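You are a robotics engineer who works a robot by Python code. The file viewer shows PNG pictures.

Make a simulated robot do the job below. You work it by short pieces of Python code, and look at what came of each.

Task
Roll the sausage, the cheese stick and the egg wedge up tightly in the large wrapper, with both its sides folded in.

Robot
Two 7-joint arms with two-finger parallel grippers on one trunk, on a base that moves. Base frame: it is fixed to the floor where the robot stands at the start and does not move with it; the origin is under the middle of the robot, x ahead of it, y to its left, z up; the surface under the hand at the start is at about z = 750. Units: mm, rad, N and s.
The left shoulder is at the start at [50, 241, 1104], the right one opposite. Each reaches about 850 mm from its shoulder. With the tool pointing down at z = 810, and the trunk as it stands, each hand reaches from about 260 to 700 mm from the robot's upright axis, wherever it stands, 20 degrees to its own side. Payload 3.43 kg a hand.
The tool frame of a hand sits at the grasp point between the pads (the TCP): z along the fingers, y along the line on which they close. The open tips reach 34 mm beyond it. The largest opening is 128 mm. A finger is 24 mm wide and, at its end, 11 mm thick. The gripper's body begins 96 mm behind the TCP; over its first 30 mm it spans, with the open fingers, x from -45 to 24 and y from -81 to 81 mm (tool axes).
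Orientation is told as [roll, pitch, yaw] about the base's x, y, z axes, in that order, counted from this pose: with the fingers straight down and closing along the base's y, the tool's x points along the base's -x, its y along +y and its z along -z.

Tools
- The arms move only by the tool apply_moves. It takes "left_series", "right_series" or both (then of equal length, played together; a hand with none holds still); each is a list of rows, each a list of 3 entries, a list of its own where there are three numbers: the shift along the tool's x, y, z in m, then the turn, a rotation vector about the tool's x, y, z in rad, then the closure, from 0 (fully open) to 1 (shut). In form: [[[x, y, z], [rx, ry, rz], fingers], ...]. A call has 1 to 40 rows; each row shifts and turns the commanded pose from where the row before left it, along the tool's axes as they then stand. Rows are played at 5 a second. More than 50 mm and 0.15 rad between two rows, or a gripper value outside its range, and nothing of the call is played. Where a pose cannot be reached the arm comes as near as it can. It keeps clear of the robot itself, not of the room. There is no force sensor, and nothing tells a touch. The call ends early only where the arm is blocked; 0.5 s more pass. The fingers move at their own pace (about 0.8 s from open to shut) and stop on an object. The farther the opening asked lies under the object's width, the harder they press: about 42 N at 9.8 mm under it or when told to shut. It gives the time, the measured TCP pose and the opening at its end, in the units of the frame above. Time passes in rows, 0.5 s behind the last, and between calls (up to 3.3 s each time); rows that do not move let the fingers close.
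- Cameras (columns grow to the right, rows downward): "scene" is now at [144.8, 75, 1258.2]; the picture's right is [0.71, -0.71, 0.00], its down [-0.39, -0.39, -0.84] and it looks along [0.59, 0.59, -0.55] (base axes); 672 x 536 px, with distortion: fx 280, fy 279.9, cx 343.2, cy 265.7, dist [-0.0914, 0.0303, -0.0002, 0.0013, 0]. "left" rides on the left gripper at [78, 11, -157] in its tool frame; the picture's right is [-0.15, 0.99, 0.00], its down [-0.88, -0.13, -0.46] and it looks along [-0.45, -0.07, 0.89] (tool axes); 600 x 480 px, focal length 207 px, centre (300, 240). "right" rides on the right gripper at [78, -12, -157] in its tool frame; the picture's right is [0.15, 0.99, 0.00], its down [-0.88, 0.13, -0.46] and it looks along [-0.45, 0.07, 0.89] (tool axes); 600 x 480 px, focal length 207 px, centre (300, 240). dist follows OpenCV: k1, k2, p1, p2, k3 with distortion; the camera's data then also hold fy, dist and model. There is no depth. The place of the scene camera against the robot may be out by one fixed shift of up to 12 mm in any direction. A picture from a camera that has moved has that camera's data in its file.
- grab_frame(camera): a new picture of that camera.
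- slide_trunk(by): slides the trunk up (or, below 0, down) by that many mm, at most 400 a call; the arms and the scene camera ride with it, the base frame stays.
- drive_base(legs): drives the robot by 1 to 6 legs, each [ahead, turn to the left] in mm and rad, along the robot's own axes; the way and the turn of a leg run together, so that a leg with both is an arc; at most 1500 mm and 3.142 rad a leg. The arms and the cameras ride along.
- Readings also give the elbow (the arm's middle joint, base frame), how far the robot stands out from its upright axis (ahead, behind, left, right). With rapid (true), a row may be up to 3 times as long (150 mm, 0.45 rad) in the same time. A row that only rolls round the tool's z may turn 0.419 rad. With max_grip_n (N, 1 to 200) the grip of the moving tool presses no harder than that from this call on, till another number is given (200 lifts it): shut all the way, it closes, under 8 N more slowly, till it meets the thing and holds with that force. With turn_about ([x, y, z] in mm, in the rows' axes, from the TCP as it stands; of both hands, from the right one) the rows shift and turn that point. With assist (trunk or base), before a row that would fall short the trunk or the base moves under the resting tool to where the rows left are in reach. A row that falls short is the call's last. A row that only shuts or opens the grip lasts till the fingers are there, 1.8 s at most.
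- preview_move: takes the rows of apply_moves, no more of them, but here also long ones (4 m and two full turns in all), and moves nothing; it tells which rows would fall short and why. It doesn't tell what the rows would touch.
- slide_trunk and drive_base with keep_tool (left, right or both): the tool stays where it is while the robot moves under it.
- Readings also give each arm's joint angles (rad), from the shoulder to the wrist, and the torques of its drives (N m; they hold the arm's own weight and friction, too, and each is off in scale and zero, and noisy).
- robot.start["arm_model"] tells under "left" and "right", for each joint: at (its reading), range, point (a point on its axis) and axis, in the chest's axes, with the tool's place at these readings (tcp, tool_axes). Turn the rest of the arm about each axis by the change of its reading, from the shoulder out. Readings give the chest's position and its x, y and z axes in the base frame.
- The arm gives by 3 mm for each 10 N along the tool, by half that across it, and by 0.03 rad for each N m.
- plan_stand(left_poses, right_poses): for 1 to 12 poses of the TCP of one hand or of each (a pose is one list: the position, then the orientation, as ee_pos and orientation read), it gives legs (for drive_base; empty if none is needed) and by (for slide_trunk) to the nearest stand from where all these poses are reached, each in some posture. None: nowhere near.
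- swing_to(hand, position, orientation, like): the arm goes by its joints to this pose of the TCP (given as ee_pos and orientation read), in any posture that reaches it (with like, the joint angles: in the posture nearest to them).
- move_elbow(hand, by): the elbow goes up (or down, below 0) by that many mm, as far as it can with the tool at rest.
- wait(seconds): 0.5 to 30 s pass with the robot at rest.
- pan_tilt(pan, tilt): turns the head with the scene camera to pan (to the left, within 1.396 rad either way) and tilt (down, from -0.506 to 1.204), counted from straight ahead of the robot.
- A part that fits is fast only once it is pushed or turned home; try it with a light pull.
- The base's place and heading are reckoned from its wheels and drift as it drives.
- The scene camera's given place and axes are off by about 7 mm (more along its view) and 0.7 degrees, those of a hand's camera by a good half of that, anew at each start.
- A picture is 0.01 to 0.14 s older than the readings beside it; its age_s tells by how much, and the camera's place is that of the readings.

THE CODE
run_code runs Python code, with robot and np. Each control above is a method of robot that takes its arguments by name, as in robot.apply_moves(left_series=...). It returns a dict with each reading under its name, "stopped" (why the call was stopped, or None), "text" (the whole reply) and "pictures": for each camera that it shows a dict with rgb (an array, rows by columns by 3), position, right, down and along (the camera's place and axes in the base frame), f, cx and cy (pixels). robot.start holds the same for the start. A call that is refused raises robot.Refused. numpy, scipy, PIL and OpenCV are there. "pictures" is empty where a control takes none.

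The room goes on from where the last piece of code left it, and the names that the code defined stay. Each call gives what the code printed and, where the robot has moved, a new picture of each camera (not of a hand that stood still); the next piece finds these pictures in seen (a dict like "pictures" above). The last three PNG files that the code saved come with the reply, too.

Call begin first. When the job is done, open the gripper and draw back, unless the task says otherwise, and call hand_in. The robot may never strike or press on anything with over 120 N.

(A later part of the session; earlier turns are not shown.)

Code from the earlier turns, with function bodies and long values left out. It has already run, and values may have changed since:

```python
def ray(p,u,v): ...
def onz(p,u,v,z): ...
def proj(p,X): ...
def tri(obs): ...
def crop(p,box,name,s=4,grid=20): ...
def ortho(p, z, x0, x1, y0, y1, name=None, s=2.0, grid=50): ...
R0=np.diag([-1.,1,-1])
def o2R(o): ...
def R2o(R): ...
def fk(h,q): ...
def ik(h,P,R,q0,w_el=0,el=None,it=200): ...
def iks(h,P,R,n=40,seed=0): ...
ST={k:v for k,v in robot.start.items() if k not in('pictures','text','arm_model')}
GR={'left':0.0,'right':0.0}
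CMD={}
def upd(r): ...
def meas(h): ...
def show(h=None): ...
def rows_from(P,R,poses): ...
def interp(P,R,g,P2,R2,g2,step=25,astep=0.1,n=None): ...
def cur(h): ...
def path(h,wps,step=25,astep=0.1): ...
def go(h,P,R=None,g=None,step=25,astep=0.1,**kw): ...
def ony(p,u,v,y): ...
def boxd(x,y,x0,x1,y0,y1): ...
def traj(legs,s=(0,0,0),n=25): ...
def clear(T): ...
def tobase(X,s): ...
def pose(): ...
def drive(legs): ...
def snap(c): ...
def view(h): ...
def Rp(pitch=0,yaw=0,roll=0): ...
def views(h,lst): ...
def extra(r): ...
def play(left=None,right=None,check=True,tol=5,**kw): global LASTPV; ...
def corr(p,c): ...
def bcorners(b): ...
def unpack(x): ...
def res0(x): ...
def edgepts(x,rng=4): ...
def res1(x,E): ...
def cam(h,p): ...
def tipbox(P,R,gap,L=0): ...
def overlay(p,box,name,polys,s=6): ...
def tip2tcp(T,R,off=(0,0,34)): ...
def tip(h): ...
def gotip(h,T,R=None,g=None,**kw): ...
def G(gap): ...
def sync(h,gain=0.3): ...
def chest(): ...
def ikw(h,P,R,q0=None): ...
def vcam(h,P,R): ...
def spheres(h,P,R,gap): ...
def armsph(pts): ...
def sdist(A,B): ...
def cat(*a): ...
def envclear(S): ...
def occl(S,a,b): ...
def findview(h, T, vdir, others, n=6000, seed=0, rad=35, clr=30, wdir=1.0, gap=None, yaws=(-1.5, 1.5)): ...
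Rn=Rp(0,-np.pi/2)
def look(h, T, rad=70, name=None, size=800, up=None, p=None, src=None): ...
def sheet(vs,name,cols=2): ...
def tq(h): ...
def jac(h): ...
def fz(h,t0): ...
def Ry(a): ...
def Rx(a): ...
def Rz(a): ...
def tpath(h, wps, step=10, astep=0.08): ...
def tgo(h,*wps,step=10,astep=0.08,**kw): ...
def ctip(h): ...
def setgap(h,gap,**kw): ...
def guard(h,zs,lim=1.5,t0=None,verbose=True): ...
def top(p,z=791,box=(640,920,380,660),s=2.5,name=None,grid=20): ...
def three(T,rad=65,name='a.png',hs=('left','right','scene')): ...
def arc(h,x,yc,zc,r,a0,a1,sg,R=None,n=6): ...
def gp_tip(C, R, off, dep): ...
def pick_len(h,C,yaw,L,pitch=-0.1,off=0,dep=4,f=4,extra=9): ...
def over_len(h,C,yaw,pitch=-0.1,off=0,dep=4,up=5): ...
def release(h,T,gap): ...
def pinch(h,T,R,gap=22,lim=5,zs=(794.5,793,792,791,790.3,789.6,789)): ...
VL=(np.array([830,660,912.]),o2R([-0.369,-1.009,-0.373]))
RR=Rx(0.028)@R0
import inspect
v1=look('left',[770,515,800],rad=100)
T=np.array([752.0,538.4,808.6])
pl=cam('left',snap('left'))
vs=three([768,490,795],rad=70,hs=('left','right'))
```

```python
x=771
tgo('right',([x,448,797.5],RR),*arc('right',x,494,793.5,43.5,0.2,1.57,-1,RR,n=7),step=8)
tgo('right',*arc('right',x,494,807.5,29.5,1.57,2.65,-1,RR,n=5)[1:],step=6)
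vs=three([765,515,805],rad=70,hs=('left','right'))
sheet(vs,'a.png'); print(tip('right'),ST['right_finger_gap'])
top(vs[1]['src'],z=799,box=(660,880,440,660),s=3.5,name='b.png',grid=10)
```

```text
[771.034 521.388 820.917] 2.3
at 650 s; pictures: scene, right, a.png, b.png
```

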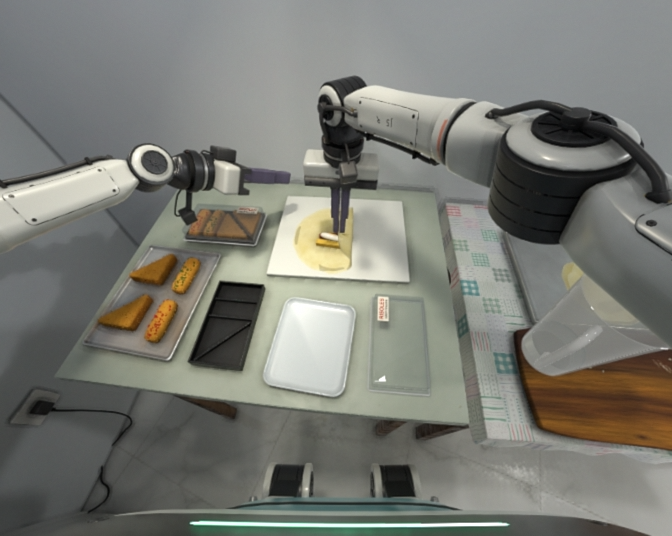

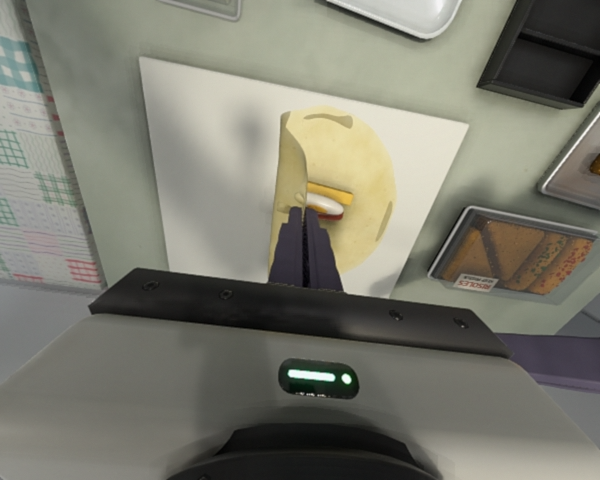

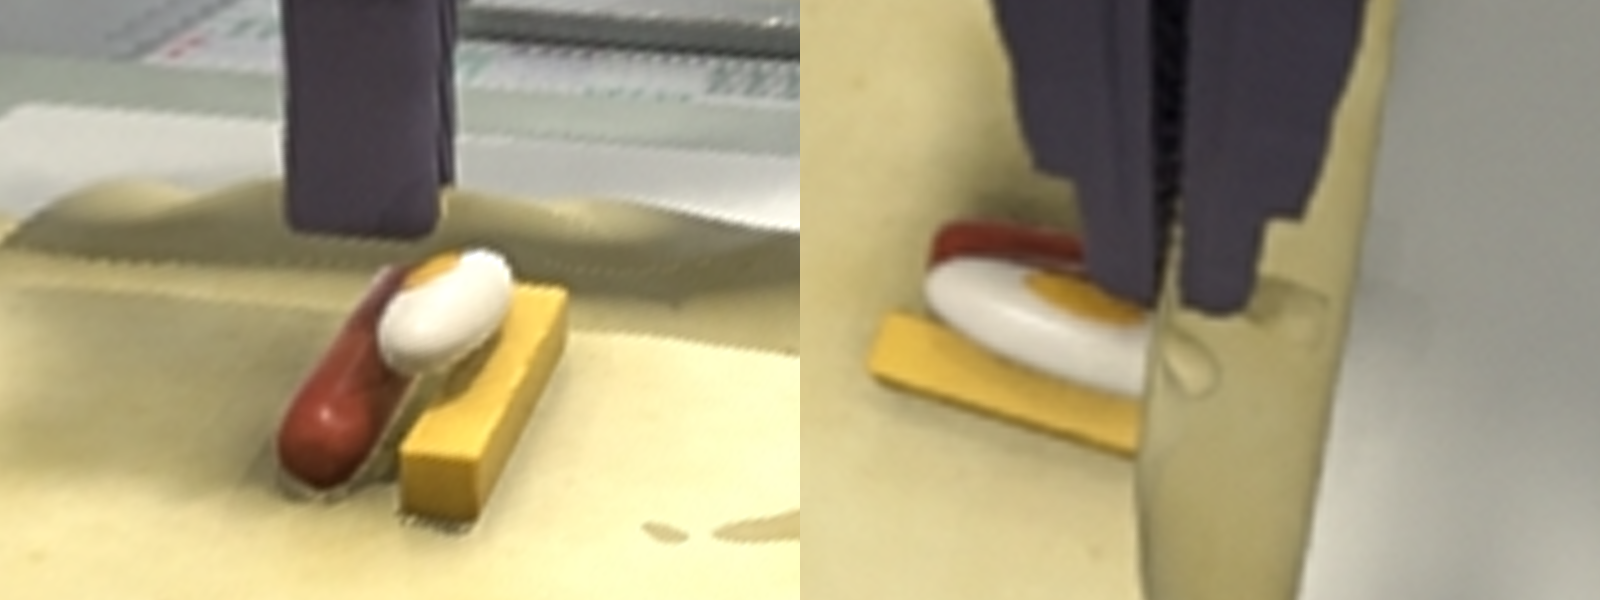

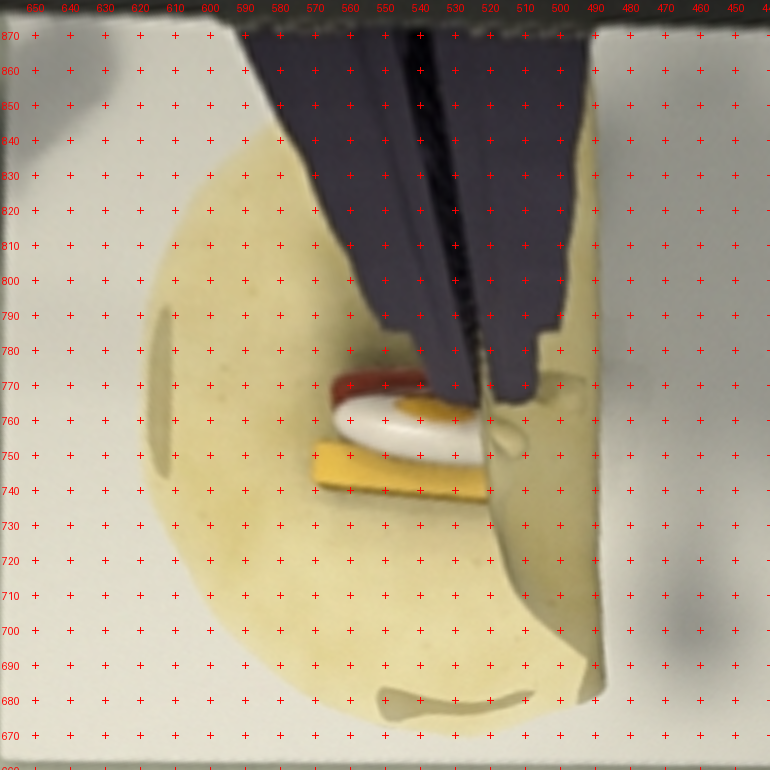

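```python
RHL=Rp(-0.77,-1.3); print(RHL)
def edge2tip(E,R): return np.array(E,float)-12*R[:,0]
T=edge2tip([824,506,801],RHL); print(T)
tgo('left',([850,590,880],RHL),(T+[0,10,45],RHL),step=20,astep=0.1); sync('left')
v=look('left',[800,510,805],rad=80); v2=look('scene',[790,530,830],rad=160)
sheet([v,v2],'a.png'); print(tip('left'),ST['left_joint angles'] if 'left_joint angles' in ST else ST.keys())
```

```text
[[-0.192  0.964  0.186]
 [ 0.692  0.267 -0.671]
 [-0.696  0.    -0.718]]
[826.304 497.699 809.354]
OFF left [0.727 6.595 2.737] 0.037
[826.119 513.552 857.581] [1.293, 0.271, -1.396, 0.742, 2.042, -1.031, -1.15]
at 653 s; pictures: scene, left, a.png
```

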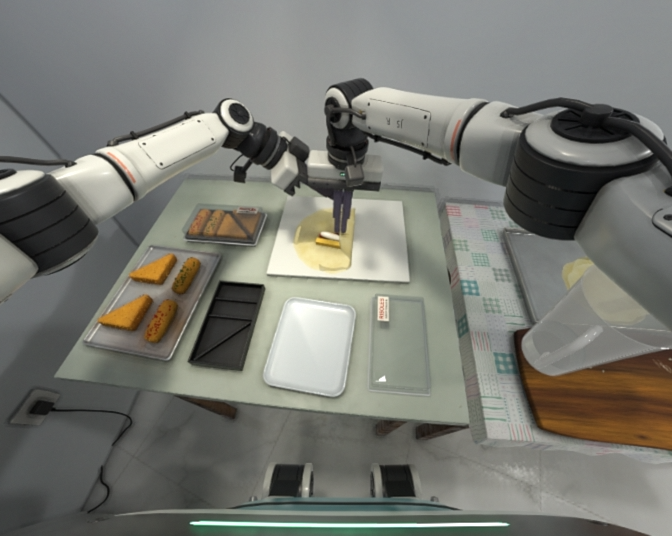

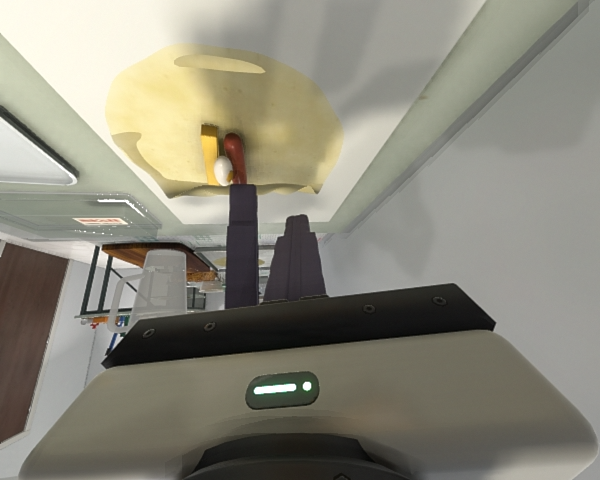

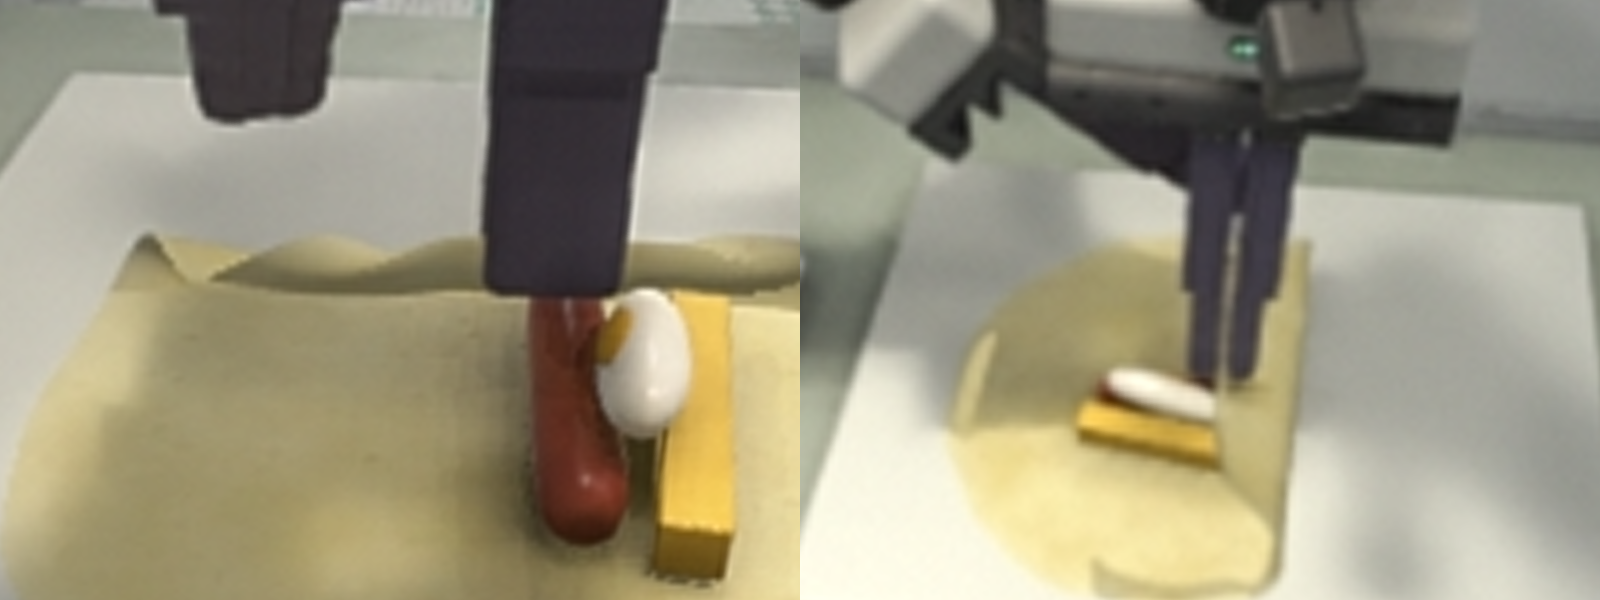

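```python
print(tip('right'),ctip('right'),R2o(meas('right')[1]),tq('right'),tq('left'))
CMD.pop('left',None)
P,R=meas('left')
go('left',P+[0,45,-5],R,1.0,check=False)
print(tip('right'),R2o(meas('right')[1]),tq('right'),tq('left'))
```

```text
[773.039 519.912 818.457] [771.    520.007 821.425] [ 0.056 -0.014  0.019] [21.03 -4.86  6.67  1.    0.61 -1.61  0.83] [11.85 -5.46  2.82  6.03  1.23 -0.13  0.02]
OFF left [-2.5 -4.2 -1.1] 0.036
[770.563 520.15  820.611] [ 0.025  0.007 -0.001] [16.74 -1.62  2.68 -0.46 -0.4   0.02  0.27] [15.17  0.3   3.57  2.09  0.55  0.33 -0.01]
at 654 s; pictures: scene, right, left
```

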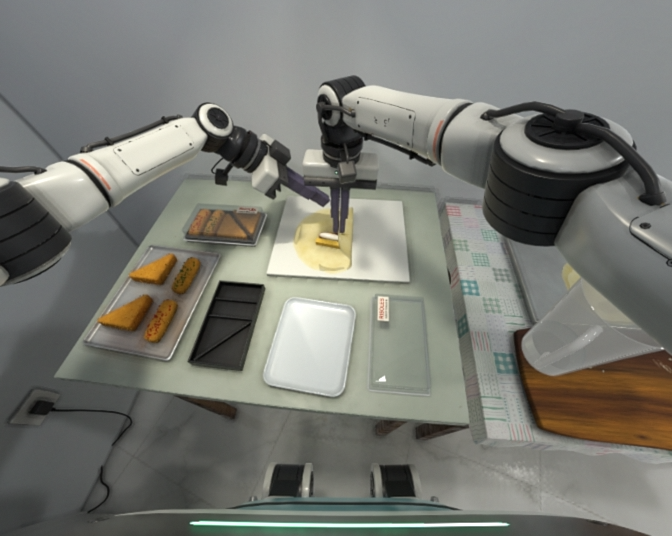

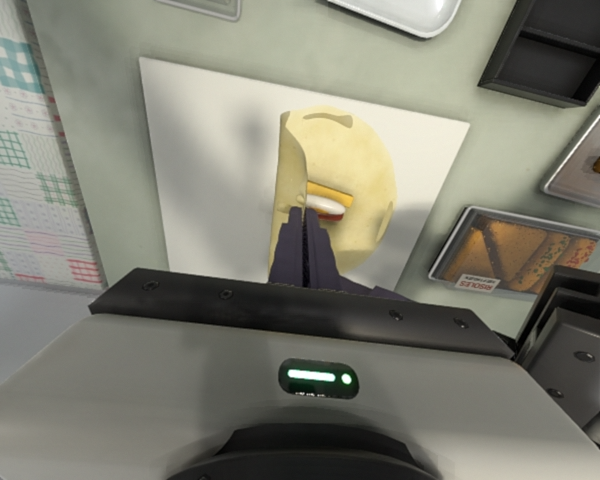

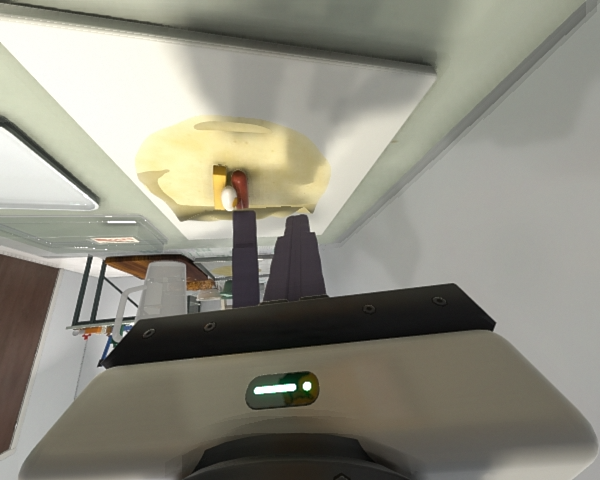

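```python
def hd(Pl,Rl,Pr,Rr,gl=0,gr=0): return sdist(spheres('left',Pl,Rl,gl),spheres('right',Pr,Rr,gr))
Pr,Rr=meas('right')
print('at contact',hd(tip2tcp(np.array([826.1,513.5,857.6]),RHL),RHL,Pr,Rr),'now',hd(*meas('left'),Pr,Rr))
_play0=globals().get('_play0',play)
def g2gap(g): return 128*(1-g)
def play(left=None,right=None,check=True,tol=5,margin=4,**kw):
    L={'left':list(left or []),'right':list(right or [])}
    n=max(len(v) for v in L.values())
    st={h:(cur(h)[0],cur(h)[1],GR[h]) for h in L}
    d0=hd(st['left'][0],st['left'][1],st['right'][0],st['right'][1],g2gap(st['left'][2]),g2gap(st['right'][2]))
    for i in range(n):
        w={h:(L[h][min(i,len(L[h])-1)] if L[h] else st[h]) for h in L}
        d=hd(w['left'][0],w['left'][1],w['right'][0],w['right'][1],g2gap(w['left'][2]),g2gap(w['right'][2]))
        if d<margin and d<d0-0.5: raise RuntimeError('hands too near: %.1f at row %d'%(d,i))
    return _play0(left=left,right=right,check=check,tol=tol,**kw)
print(G(22),g2gap(G(22)))
for roll in (0.028,0.25,0.45):
  Rr2=Rx(roll)@R0; Pr2=tip2tcp(np.array([771,520,821.]),Rr2)
  for pit,yaw in ((-0.77,-1.3),(-0.9,-1.3),(-1.0,-1.3),(-0.9,-1.57),(-1.0,-1.57)):
    R=Rp(pit,yaw); print(roll,pit,yaw,[round(hd(tip2tcp(edge2tip([824,506,z],R),R),R,Pr2,Rr2)) for z in (795,815,830)])
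```

```text
at contact -53.21161664875024 now -15.260750592668522
0.828125 22.0
0.028 -0.77 -1.3 [-28, -41, -49]
0.028 -0.9 -1.3 [-5, -20, -33]
0.028 -1.0 -1.3 [8, -6, -18]
0.028 -0.9 -1.57 [-1, -18, -30]
0.028 -1.0 -1.57 [15, -3, -15]
0.25 -0.77 -1.3 [2, -14, -25]
0.25 -0.9 -1.3 [9, 6, -4]
0.25 -1.0 -1.3 [9, 10, 11]
0.25 -0.9 -1.57 [19, 13, 4]
0.25 -1.0 -1.57 [20, 19, 18]
0.45 -0.77 -1.3 [10, 12, 4]
0.45 -0.9 -1.3 [10, 13, 15]
0.45 -1.0 -1.3 [10, 14, 15]
0.45 -0.9 -1.57 [20, 19, 19]
0.45 -1.0 -1.57 [21, 20, 19]
at 654 s; pictures: none, as the robot has not moved
```

```python
RHL=Rp(-0.9,-1.5)
Rr2=Rx(0.32)@R0
tgo('right',([772,520,823],Rr2),astep=0.06)
T=edge2tip([826,506,801],RHL); print(T)
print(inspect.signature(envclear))
tgo('left',(T+[0,45,40],RHL),(T+[0,5,22],RHL),step=12,astep=0.08); sync('left')
v=look('left',[800,510,805],rad=80); v2=look('scene',[790,560,850],rad=200)
sheet([v,v2],'a.png'); print(tip('left'),hd(*meas('left'),*meas('right')))
```

```text
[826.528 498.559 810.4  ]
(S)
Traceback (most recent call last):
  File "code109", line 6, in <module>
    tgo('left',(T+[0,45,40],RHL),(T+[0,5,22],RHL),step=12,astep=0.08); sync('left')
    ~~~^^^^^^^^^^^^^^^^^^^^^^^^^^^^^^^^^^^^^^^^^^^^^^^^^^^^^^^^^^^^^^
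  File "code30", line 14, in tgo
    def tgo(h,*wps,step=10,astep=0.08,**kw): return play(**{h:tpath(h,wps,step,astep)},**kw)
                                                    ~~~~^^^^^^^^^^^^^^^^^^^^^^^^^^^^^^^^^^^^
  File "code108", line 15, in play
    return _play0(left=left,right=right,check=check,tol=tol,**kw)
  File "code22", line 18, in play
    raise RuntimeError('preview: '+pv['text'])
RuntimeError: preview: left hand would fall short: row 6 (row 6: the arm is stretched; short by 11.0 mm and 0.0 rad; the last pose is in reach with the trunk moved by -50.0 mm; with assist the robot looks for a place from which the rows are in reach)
at 656 s; pictures: scene, right
```

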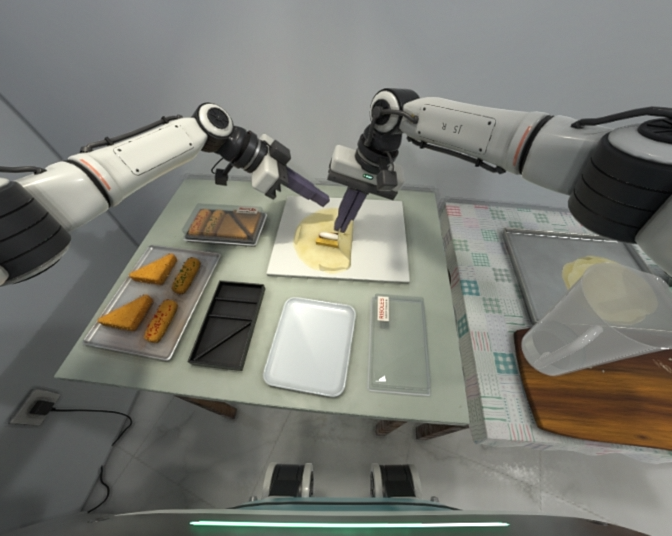

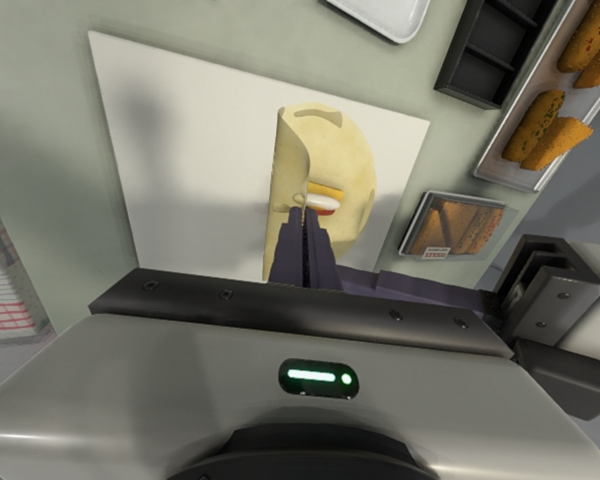

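```python
def reach(h,wps):
    P,R=cur(h); pts=tpath(h,wps,30,0.14)
    pv=robot.preview_move(**{h+'_series':rows_from(P,R,pts[:40])}); t=pv['text']
    return not ('short' in t and 'no row' not in t.lower() and 'none' not in t.lower())
Pr,Rr=meas('right')
for pit,yaw,xx in ((-0.85,-1.2,824),(-0.85,-1.1,824),(-0.85,-1.0,826),(-0.9,-1.1,824),(-0.9,-1.0,828),(-0.85,-1.3,818)):
    R=Rp(pit,yaw); T=edge2tip([xx,506,793],R); S=spheres('left',tip2tcp(T,R),R,0)
    print(pit,yaw,xx,reach('left',[(T+[0,45,48],R),(T+[0,5,30],R),(T,R)]),[round(hd(tip2tcp(T+[0,0,dz],R),R,Pr,Rr)) for dz in (0,15,30)],envclear(S))
```

```text
-0.85 -1.2 824 True [5, 6, 1] -20.8848036794667
-0.85 -1.1 824 True [2, 3, 0] -20.8848036794667
-0.85 -1.0 826 True [1, 2, -2] -20.8848036794667
-0.9 -1.1 824 True [2, 3, 5] -20.88397740176356
-0.9 -1.0 828 True [2, 3, 5] -20.88397740176356
-0.85 -1.3 818 True [3, 4, 5] -20.8848036794667
at 658 s; pictures: scene
```

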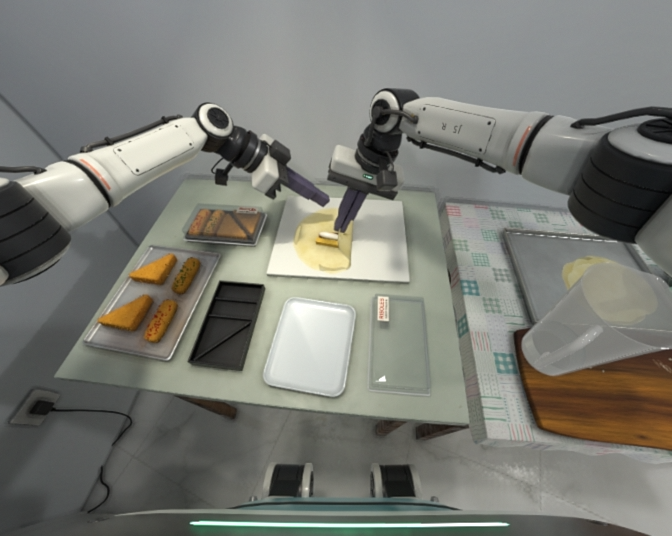

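```python
RHL=Rp(-0.87,-1.2)
T=edge2tip([824,506,801],RHL); print(T)
tgo('left',(T+[0,45,35],RHL),(T+[0,3,20],RHL),step=12,astep=0.08,margin=-2); sync('left')
v=look('left',[800,510,805],rad=80)
tgo('left',(T,),step=5,margin=-2)
v2=look('left',[800,510,805],rad=80)
sheet([v,v2],'a.png'); print(tip('left'),hd(*meas('left'),*meas('right')))
```

```text
[826.804 498.788 810.172]
OFF left [-0.687 -4.009 -3.696] 0.04
OFF left [-0.087 -5.309 -3.696] 0.039
[827.724 494.237 806.11 ] 4.031777931529653
at 661 s; pictures: scene, left, a.png
```

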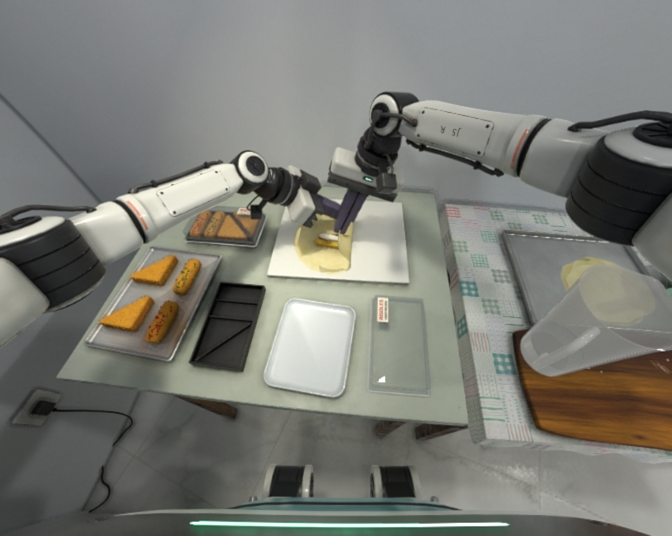

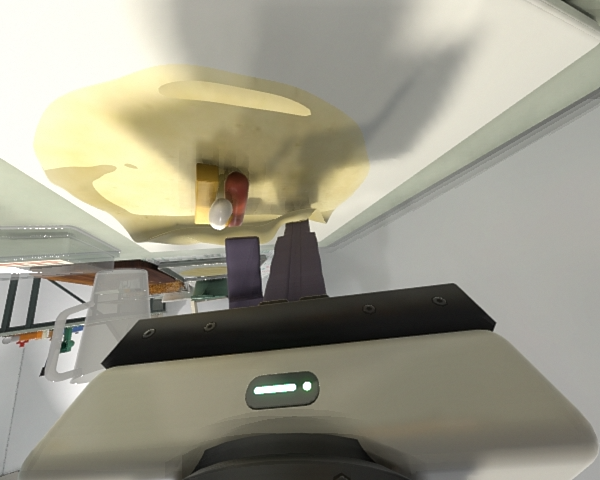

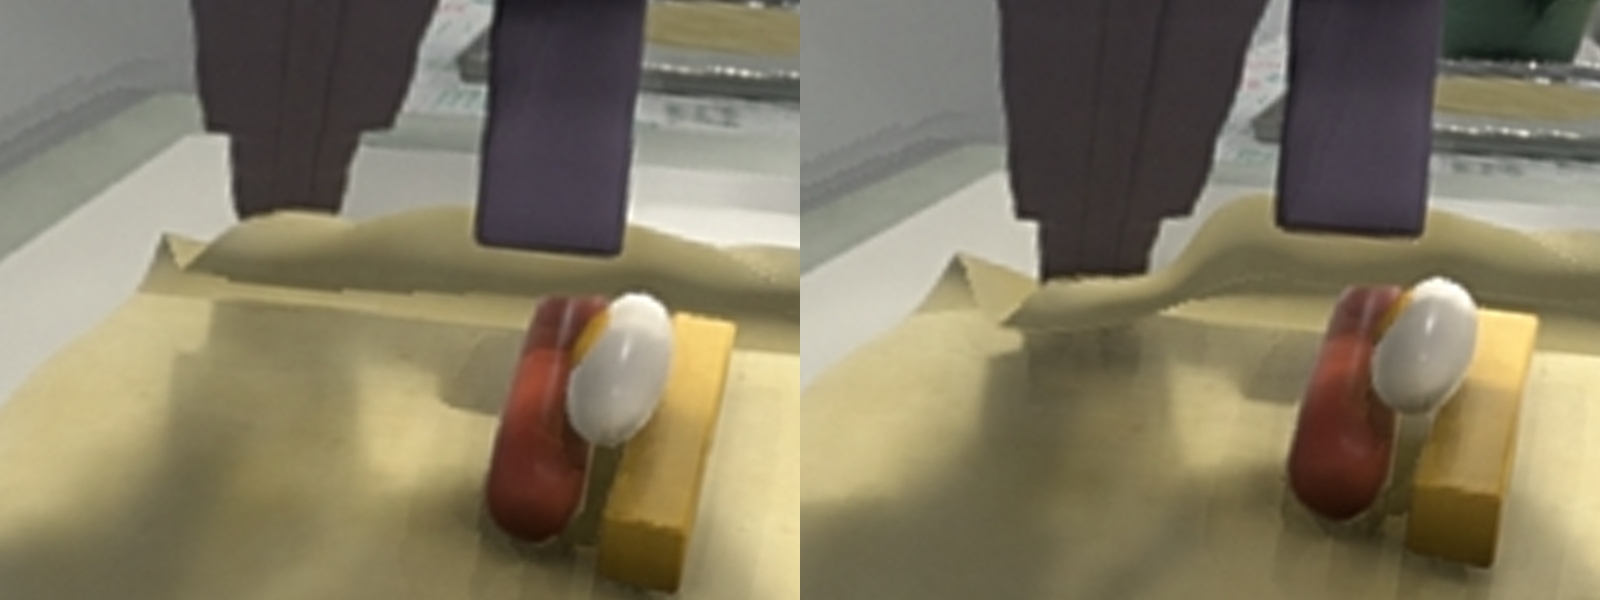

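```python
print(meas('left')[0],CMD['left'][0],R2o(meas('left')[1]),R2o(CMD['left'][1]))
print(meas('right')[0],CMD['right'][0],R2o(meas('right')[1]),R2o(CMD['right'][1]))
```

```text
[817.3 517.7 828.4] [817.387 523.009 832.096] [ 0.044 -0.855 -1.211] [ 0.   -0.87 -1.2 ]
[771.1 509.2 855.1] [772.    509.305 855.274] [ 0.319  0.002 -0.002] [0.32 0.   0.  ]
at 661 s; pictures: none, as the robot has not moved
```

```python
CMD['left']=meas('left')
tgo('right',([772,522,824],None,G(8)),step=3,max_grip_n=200,margin=-3)
tgo('right',([772,525,827],None,G(18)),step=3,margin=-6)
tgo('right',([768,520,845],None),([750,500,860],None),step=10,margin=-6)
vs=three([775,510,805],rad=80,hs=('left','right'))
sheet(vs,'a.png')
top(vs[1]['src'],z=799,box=(660,880,440,660),s=3.5,name='b.png',grid=10)
```

```text
at 664 s; pictures: scene, right, a.png, b.png
```

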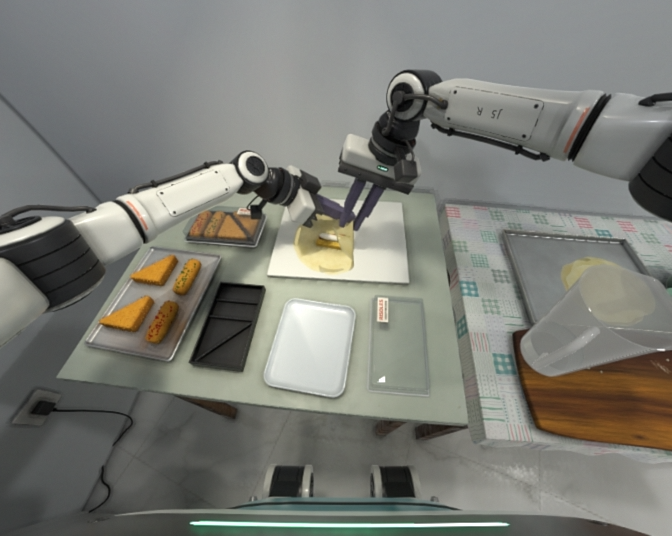

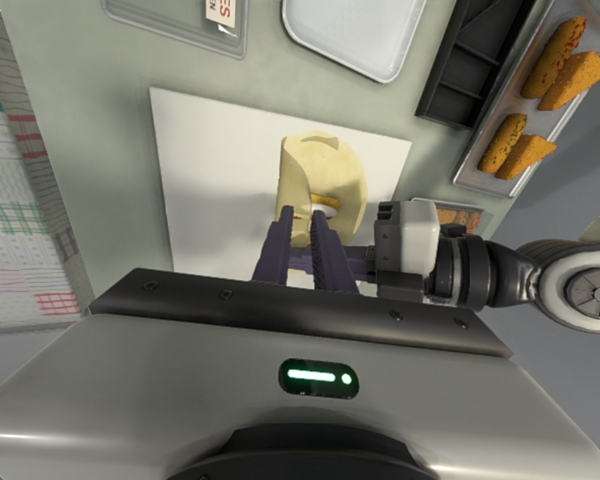

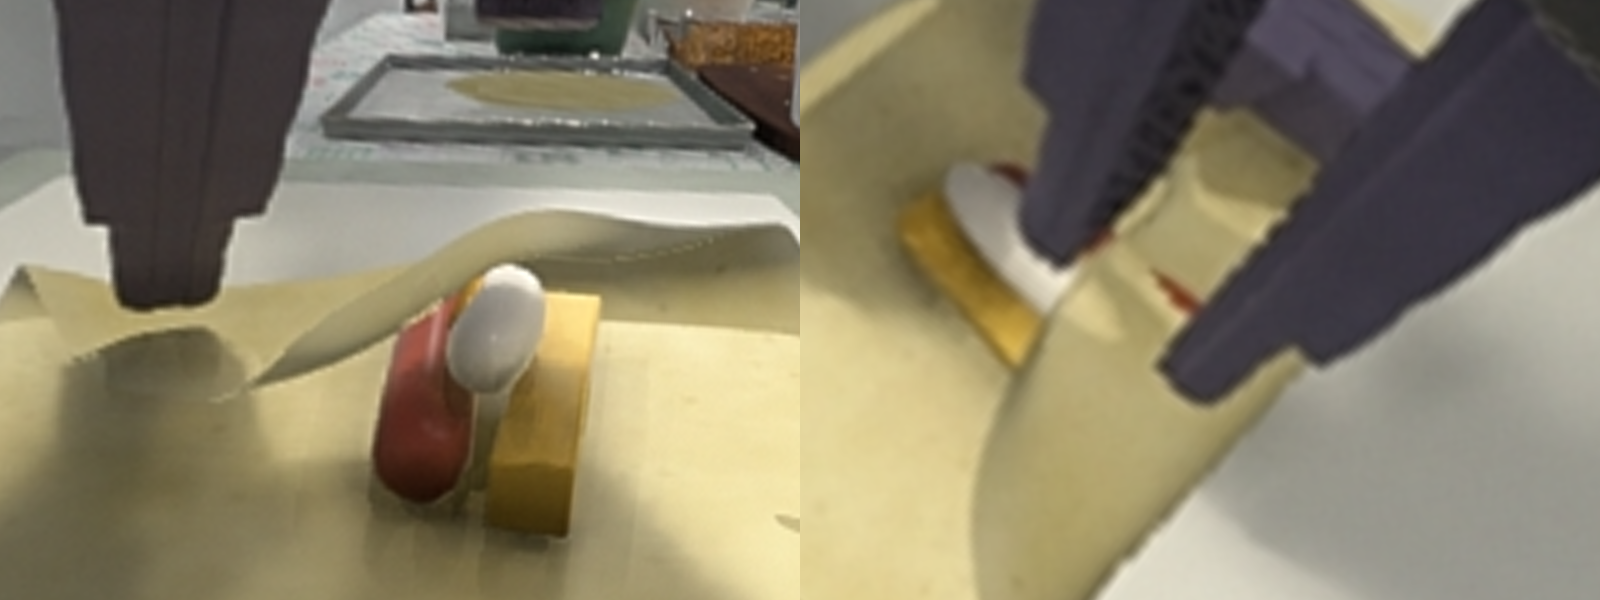

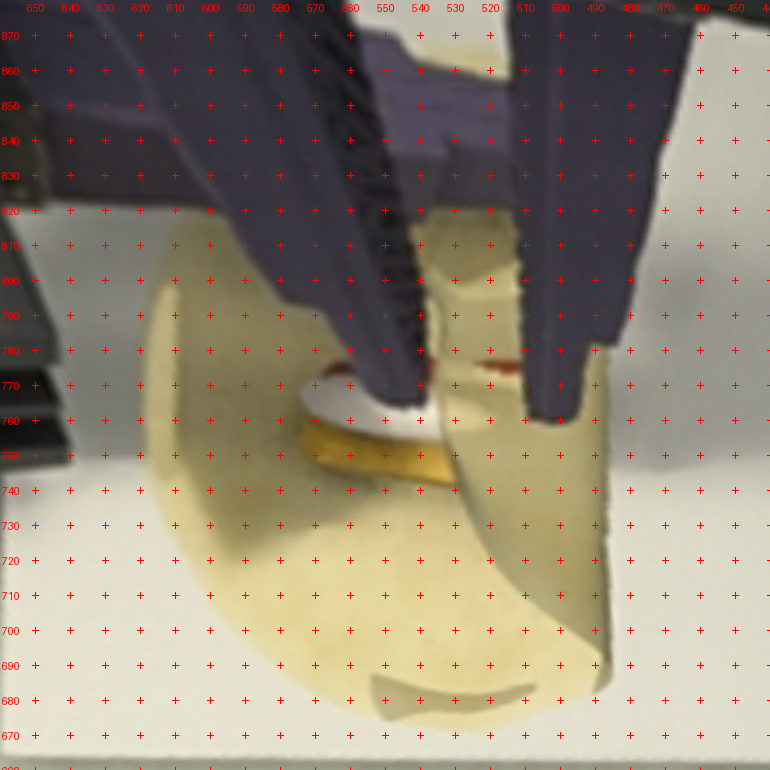

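```python
def press(h,x,y,R,lim=6,z0=812,zs=(803,799,797,795.5,794.5,793.5,792.5,791.7,791),dwell=0.5,up=820,margin=4):
    tgo(h,([x,y,z0],R,1.0),step=12,margin=margin,max_grip_n=200); sync(h); t0=tq(h)
    for z in zs:
        tgo(h,([x,y,z],),check=False,tol=8,margin=margin); f=fz(h,t0)
        if f>lim: break
    print('press',x,y,'z',z,round(tip(h)[2],1),'f',round(f,1))
    if dwell: upd(robot.wait(seconds=dwell))
    if up: tgo(h,([x,y,up],),step=10,margin=margin)
Rc=Rx(0.08)@R0
tgo('right',([714,495,840],Rc,1.0),step=15,margin=-3)
press('right',714,496,Rc,up=None,margin=-3)
v1=look('left',[760,510,805],rad=90)
tgo('right',([714,496,812],),([714,490,845],),step=8,margin=-3)
v2=look('left',[760,510,805],rad=90)
sheet([v1,v2],'a.png')
top(cam('right',snap('right')),z=797,box=(660,880,440,660),s=3.5,name='b.png',grid=10)
```

```text
Traceback (most recent call last):
  File "code114", line 11, in <module>
    press('right',714,496,Rc,up=None,margin=-3)
    ~~~~~^^^^^^^^^^^^^^^^^^^^^^^^^^^^^^^^^^^^^^
  File "code114", line 2, in press
    tgo(h,([x,y,z0],R,1.0),step=12,margin=margin,max_grip_n=200); sync(h); t0=tq(h)
    ~~~^^^^^^^^^^^^^^^^^^^^^^^^^^^^^^^^^^^^^^^^^^^^^^^^^^^^^^^^^
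  File "code30", line 14, in tgo
    def tgo(h,*wps,step=10,astep=0.08,**kw): return play(**{h:tpath(h,wps,step,astep)},**kw)
                                                    ~~~~^^^^^^^^^^^^^^^^^^^^^^^^^^^^^^^^^^^^
  File "code108", line 14, in play
    if d<margin and d<d0-0.5: raise RuntimeError('hands too near: %.1f at row %d'%(d,i))
                              ^^^^^^^^^^^^^^^^^^^^^^^^^^^^^^^^^^^^^^^^^^^^^^^^^^^^^^^^^^
RuntimeError: hands too near: -3.0 at row 0
at 667 s; pictures: scene, right
```

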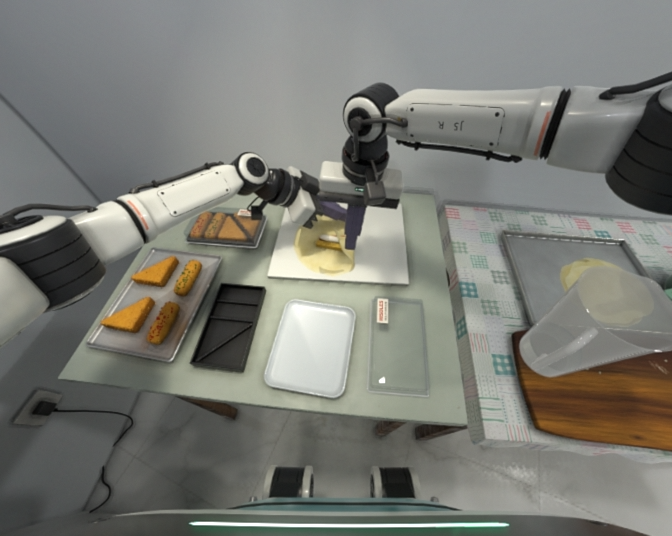

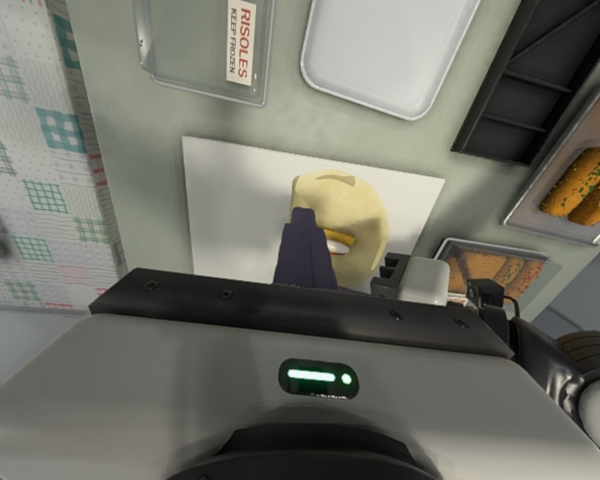

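```python
Pl,Rl=meas('left')
for yaw in (0,0.4,0.6,0.75):
  for roll in (0.0,0.1,0.2):
    R=Rx(roll)@Rp(0,yaw); print(yaw,roll,[round(hd(Pl,Rl,tip2tcp(np.array([714,496,z]),R),R)) for z in (793,815,840)])
```

```text
0 0.0 [-41, -26, -4]
0 0.1 [-29, -12, 8]
0 0.2 [-17, 2, 21]
0.4 0.0 [-41, -26, -4]
0.4 0.1 [-25, -12, 8]
0.4 0.2 [-12, 3, 21]
0.6 0.0 [-31, -18, 2]
0.6 0.1 [-17, -5, 14]
0.6 0.2 [-5, 9, 26]
0.75 0.0 [-21, -11, 7]
0.75 0.1 [-8, 2, 19]
0.75 0.2 [3, 16, 27]
at 667 s; pictures: none, as the robot has not moved
```

```python
Rc=Rx(0.2)@Rp(0,0.7)
tgo('right',([714,497,840],Rc,1.0),step=15,margin=-3)
press('right',714,498,Rc,up=None,margin=-3,z0=816,zs=(808,803,800,798.5,797.3,796.3,795.3,794.3,793.5,792.7))
v1=look('left',[760,510,805],rad=90)
tgo('right',([714,498,812],),([714,490,845],),step=8,margin=-3)
v2=look('left',[760,510,805],rad=90)
sheet([v1,v2],'a.png')
top(cam('right',snap('right')),z=797,box=(660,880,440,660),s=3.5,name='b.png',grid=10)
```

```text
press 714 498 z 794.3 796.7 f 6.6
at 677 s; pictures: scene, right, a.png, b.png
```

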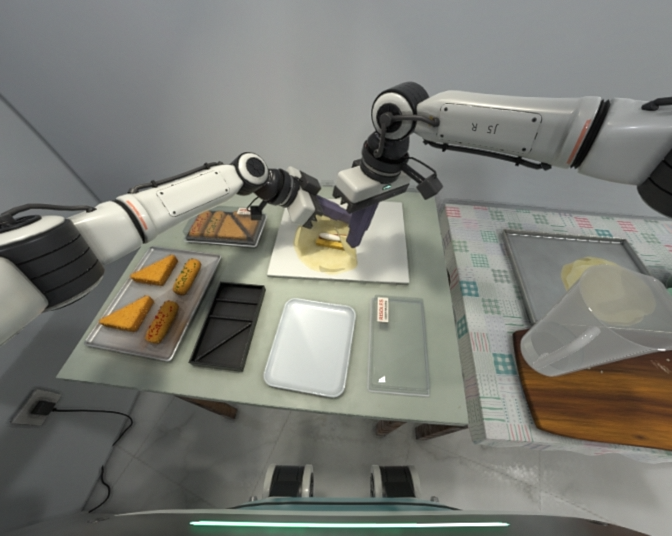

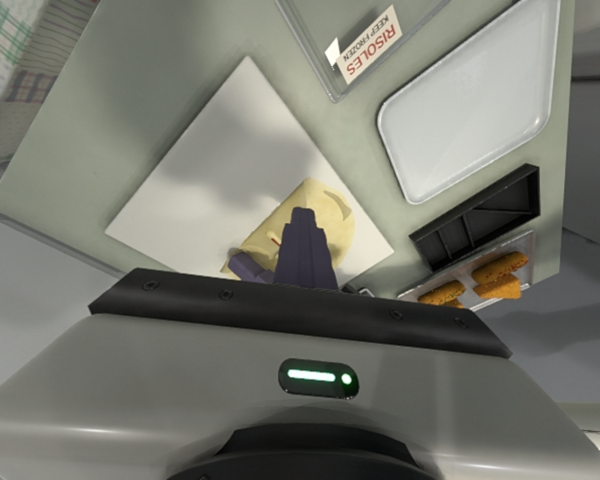

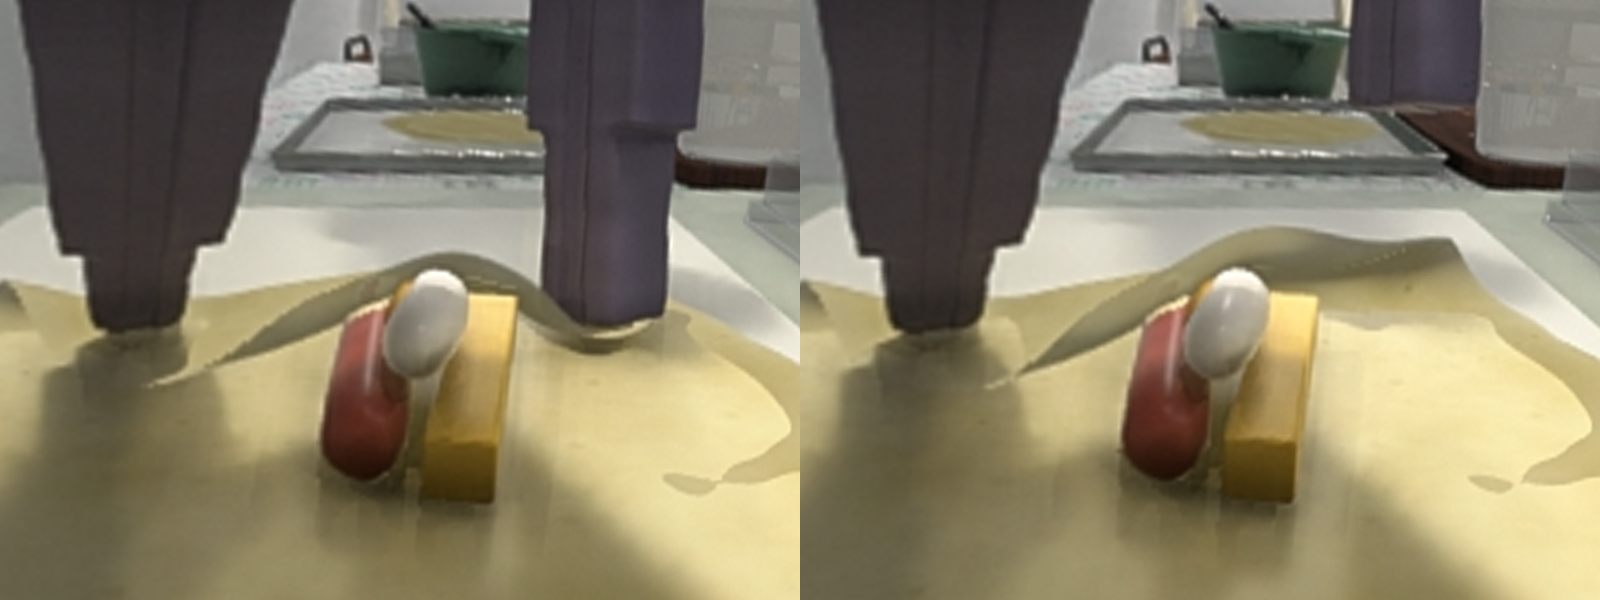

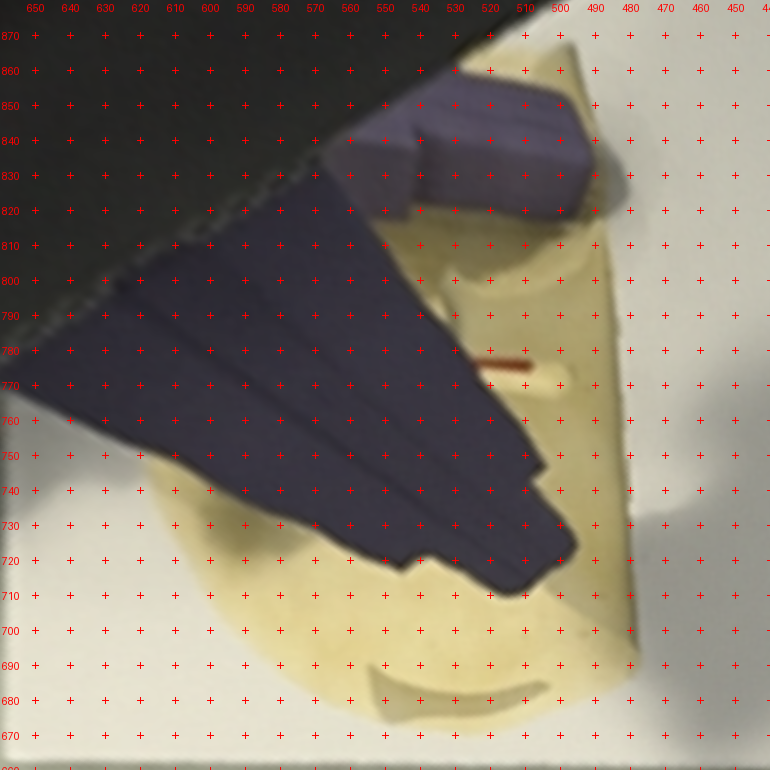

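```python
def boxes(h,gap):
    B=[]
    for s in (-1,1):
        for z0,z1,th,w in ((10,34,11.5,12),(-15,10,19,14),(-45,-15,25,14.5),(-96,-45,32,16)):
            a,b=sorted((s*gap/2,s*(gap/2+th))); B.append((-w,w,a,b,z0,z1))
    B+=[(-45,24,-81,81,-126,-96),(-48,36,-84,84,-180,-126),(-50,50,-50,50,-300,-180)]
    yc=11 if h=='left' else -12
    B+=[(60,112,yc-27,yc+27,-200,-148),(30,80,yc-20,yc+20,-215,-170)]
    return np.array(B,float)
def bpts(B,st=12):
    out=[]
    for b in B:
        ax=[np.linspace(b[2*i],b[2*i+1],max(2,int((b[2*i+1]-b[2*i])/st)+2)) for i in range(3)]
        g=np.stack(np.meshgrid(*ax,indexing='ij'),-1).reshape(-1,3)
        on=sum(((g[:,i]==b[2*i])|(g[:,i]==b[2*i+1])).astype(int) for i in range(3))
        out.append(g[on>=2])
    return np.vstack(out)
def pbd(X,B):
    lo=B[:,0::2]; hi=B[:,1::2]; d=np.maximum(lo[None]-X[:,None],X[:,None]-hi[None])
    return (np.linalg.norm(np.maximum(d,0),axis=2)+np.minimum(d.max(2),0)).min()
def hd(Pl,Rl,Pr,Rr,gl=0,gr=0):
    Bl,Br=boxes('left',gl),boxes('right',gr)
    Xl=bpts(Bl,6)@Rl.T+Pl; Xr=bpts(Br,6)@Rr.T+Pr
    return min(pbd((Xl-Pr)@Rr,Br),pbd((Xr-Pl)@Rl,Bl))
Rc0=Rp(-0.77,-1.3); Rc1=o2R([0.056,-0.014,0.019])
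print('contact',hd(tip2tcp(np.array([826.1,513.5,857.6]),Rc0),Rc0,tip2tcp(np.array([773,519.9,818.5]),Rc1),Rc1))
print('now',hd(*meas('left'),*meas('right')))
def HD(Tl,Rl,Tr,Rr,gl=0,gr=0): return round(hd(tip2tcp(np.array(Tl,float),Rl),Rl,tip2tcp(np.array(Tr,float),Rr),Rr,gl,gr),1)
def Rh(lean,pit,yaw=0): return Rx(lean)@Rp(pit,yaw)
def hold_tip(E,R,gap): # E = outer lower edge centre of the right (-y) finger
    return np.array(E,float)+R[:,1]*(gap/2+11)
for lean,pit,gap in ((0.8,-0.08,0),(0.8,-0.08,36),(0.5,-0.12,36),(0.25,-0.19,32),(0.15,-0.2,32)):
    R=Rh(lean,pit); T=hold_tip([820,502,796],R,gap)
    print(lean,gap,np.round(T),'reach',reach('right',[([800,470,860],R),(T,R)]),
      'vs left pinch',[HD([770,547,825],Rx(-l)@R0,T,R,0,gap) for l in (0.3,0.6,0.75,0.9)],
      'vs near pinch',[HD([690,527,793],Rx(-l)@Rn,T,R,22,gap) for l in (0,0.15,0.3)])
```

```text
contact -19.130281381779987
now 26.51366731500315
0.8 0 [820. 510. 804.] reach True vs left pinch [np.float64(35.7), np.float64(37.9), np.float64(38.9), np.float64(40.0)] vs near pinch [np.float64(12.7), np.float64(32.1), np.float64(53.9)]
0.8 36 [820. 522. 817.] reach True vs left pinch [np.float64(20.9), np.float64(24.4), np.float64(25.9), np.float64(25.9)] vs near pinch [np.float64(10.6), np.float64(20.7), np.float64(41.3)]
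0.5 36 [820. 527. 810.] reach True vs left pinch [np.float64(-13.1), np.float64(17.9), np.float64(18.7), np.float64(20.1)] vs near pinch [np.float64(-13.7), np.float64(-10.9), np.float64(5.0)]
0.25 32 [820. 528. 803.] reach True vs left pinch [np.float64(-21.2), np.float64(-11.2), np.float64(5.4), np.float64(12.2)] vs near pinch [np.float64(-26.9), np.float64(-25.2), np.float64(-24.8)]
0.15 32 [820. 529. 800.] reach True vs left pinch [np.float64(-24.0), np.float64(-19.0), np.float64(-10.7), np.float64(8.4)] vs near pinch [np.float64(-29.7), np.float64(-26.5), np.float64(-25.9)]
at 677 s; pictures: scene
```

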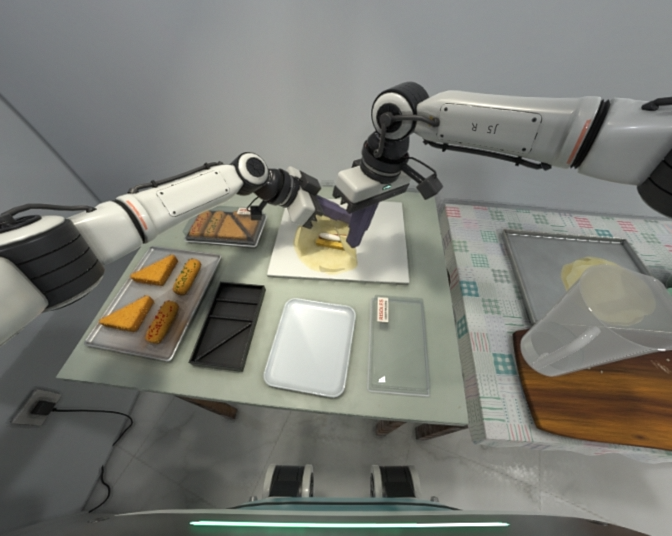

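```python
CMD['left']=meas('left'); RHL=Rp(-0.87,-1.2)
T=ctip('left'); print(T)
tgo('left',(T+[0,0,-1.5],RHL),step=2); T=ctip('left')
tgo('left',(T+[0,8,0],),step=2); print(tip('left'))
vs=[look('left',[765,510,805],rad=100)]
T=ctip('left')
tgo('left',(T+[0,0,7],),step=2); upd(robot.wait(seconds=0.5))
vs.append(look('left',[765,510,805],rad=100))
sheet(vs,'a.png')
top(cam('right',snap('right')),z=797,box=(660,880,440,660),s=3.5,name='b.png',grid=10)
```

```text
[827.924 494.137 803.31 ]
[828.474 501.791 804.555]
at 681 s; pictures: scene, left, a.png, b.png
```

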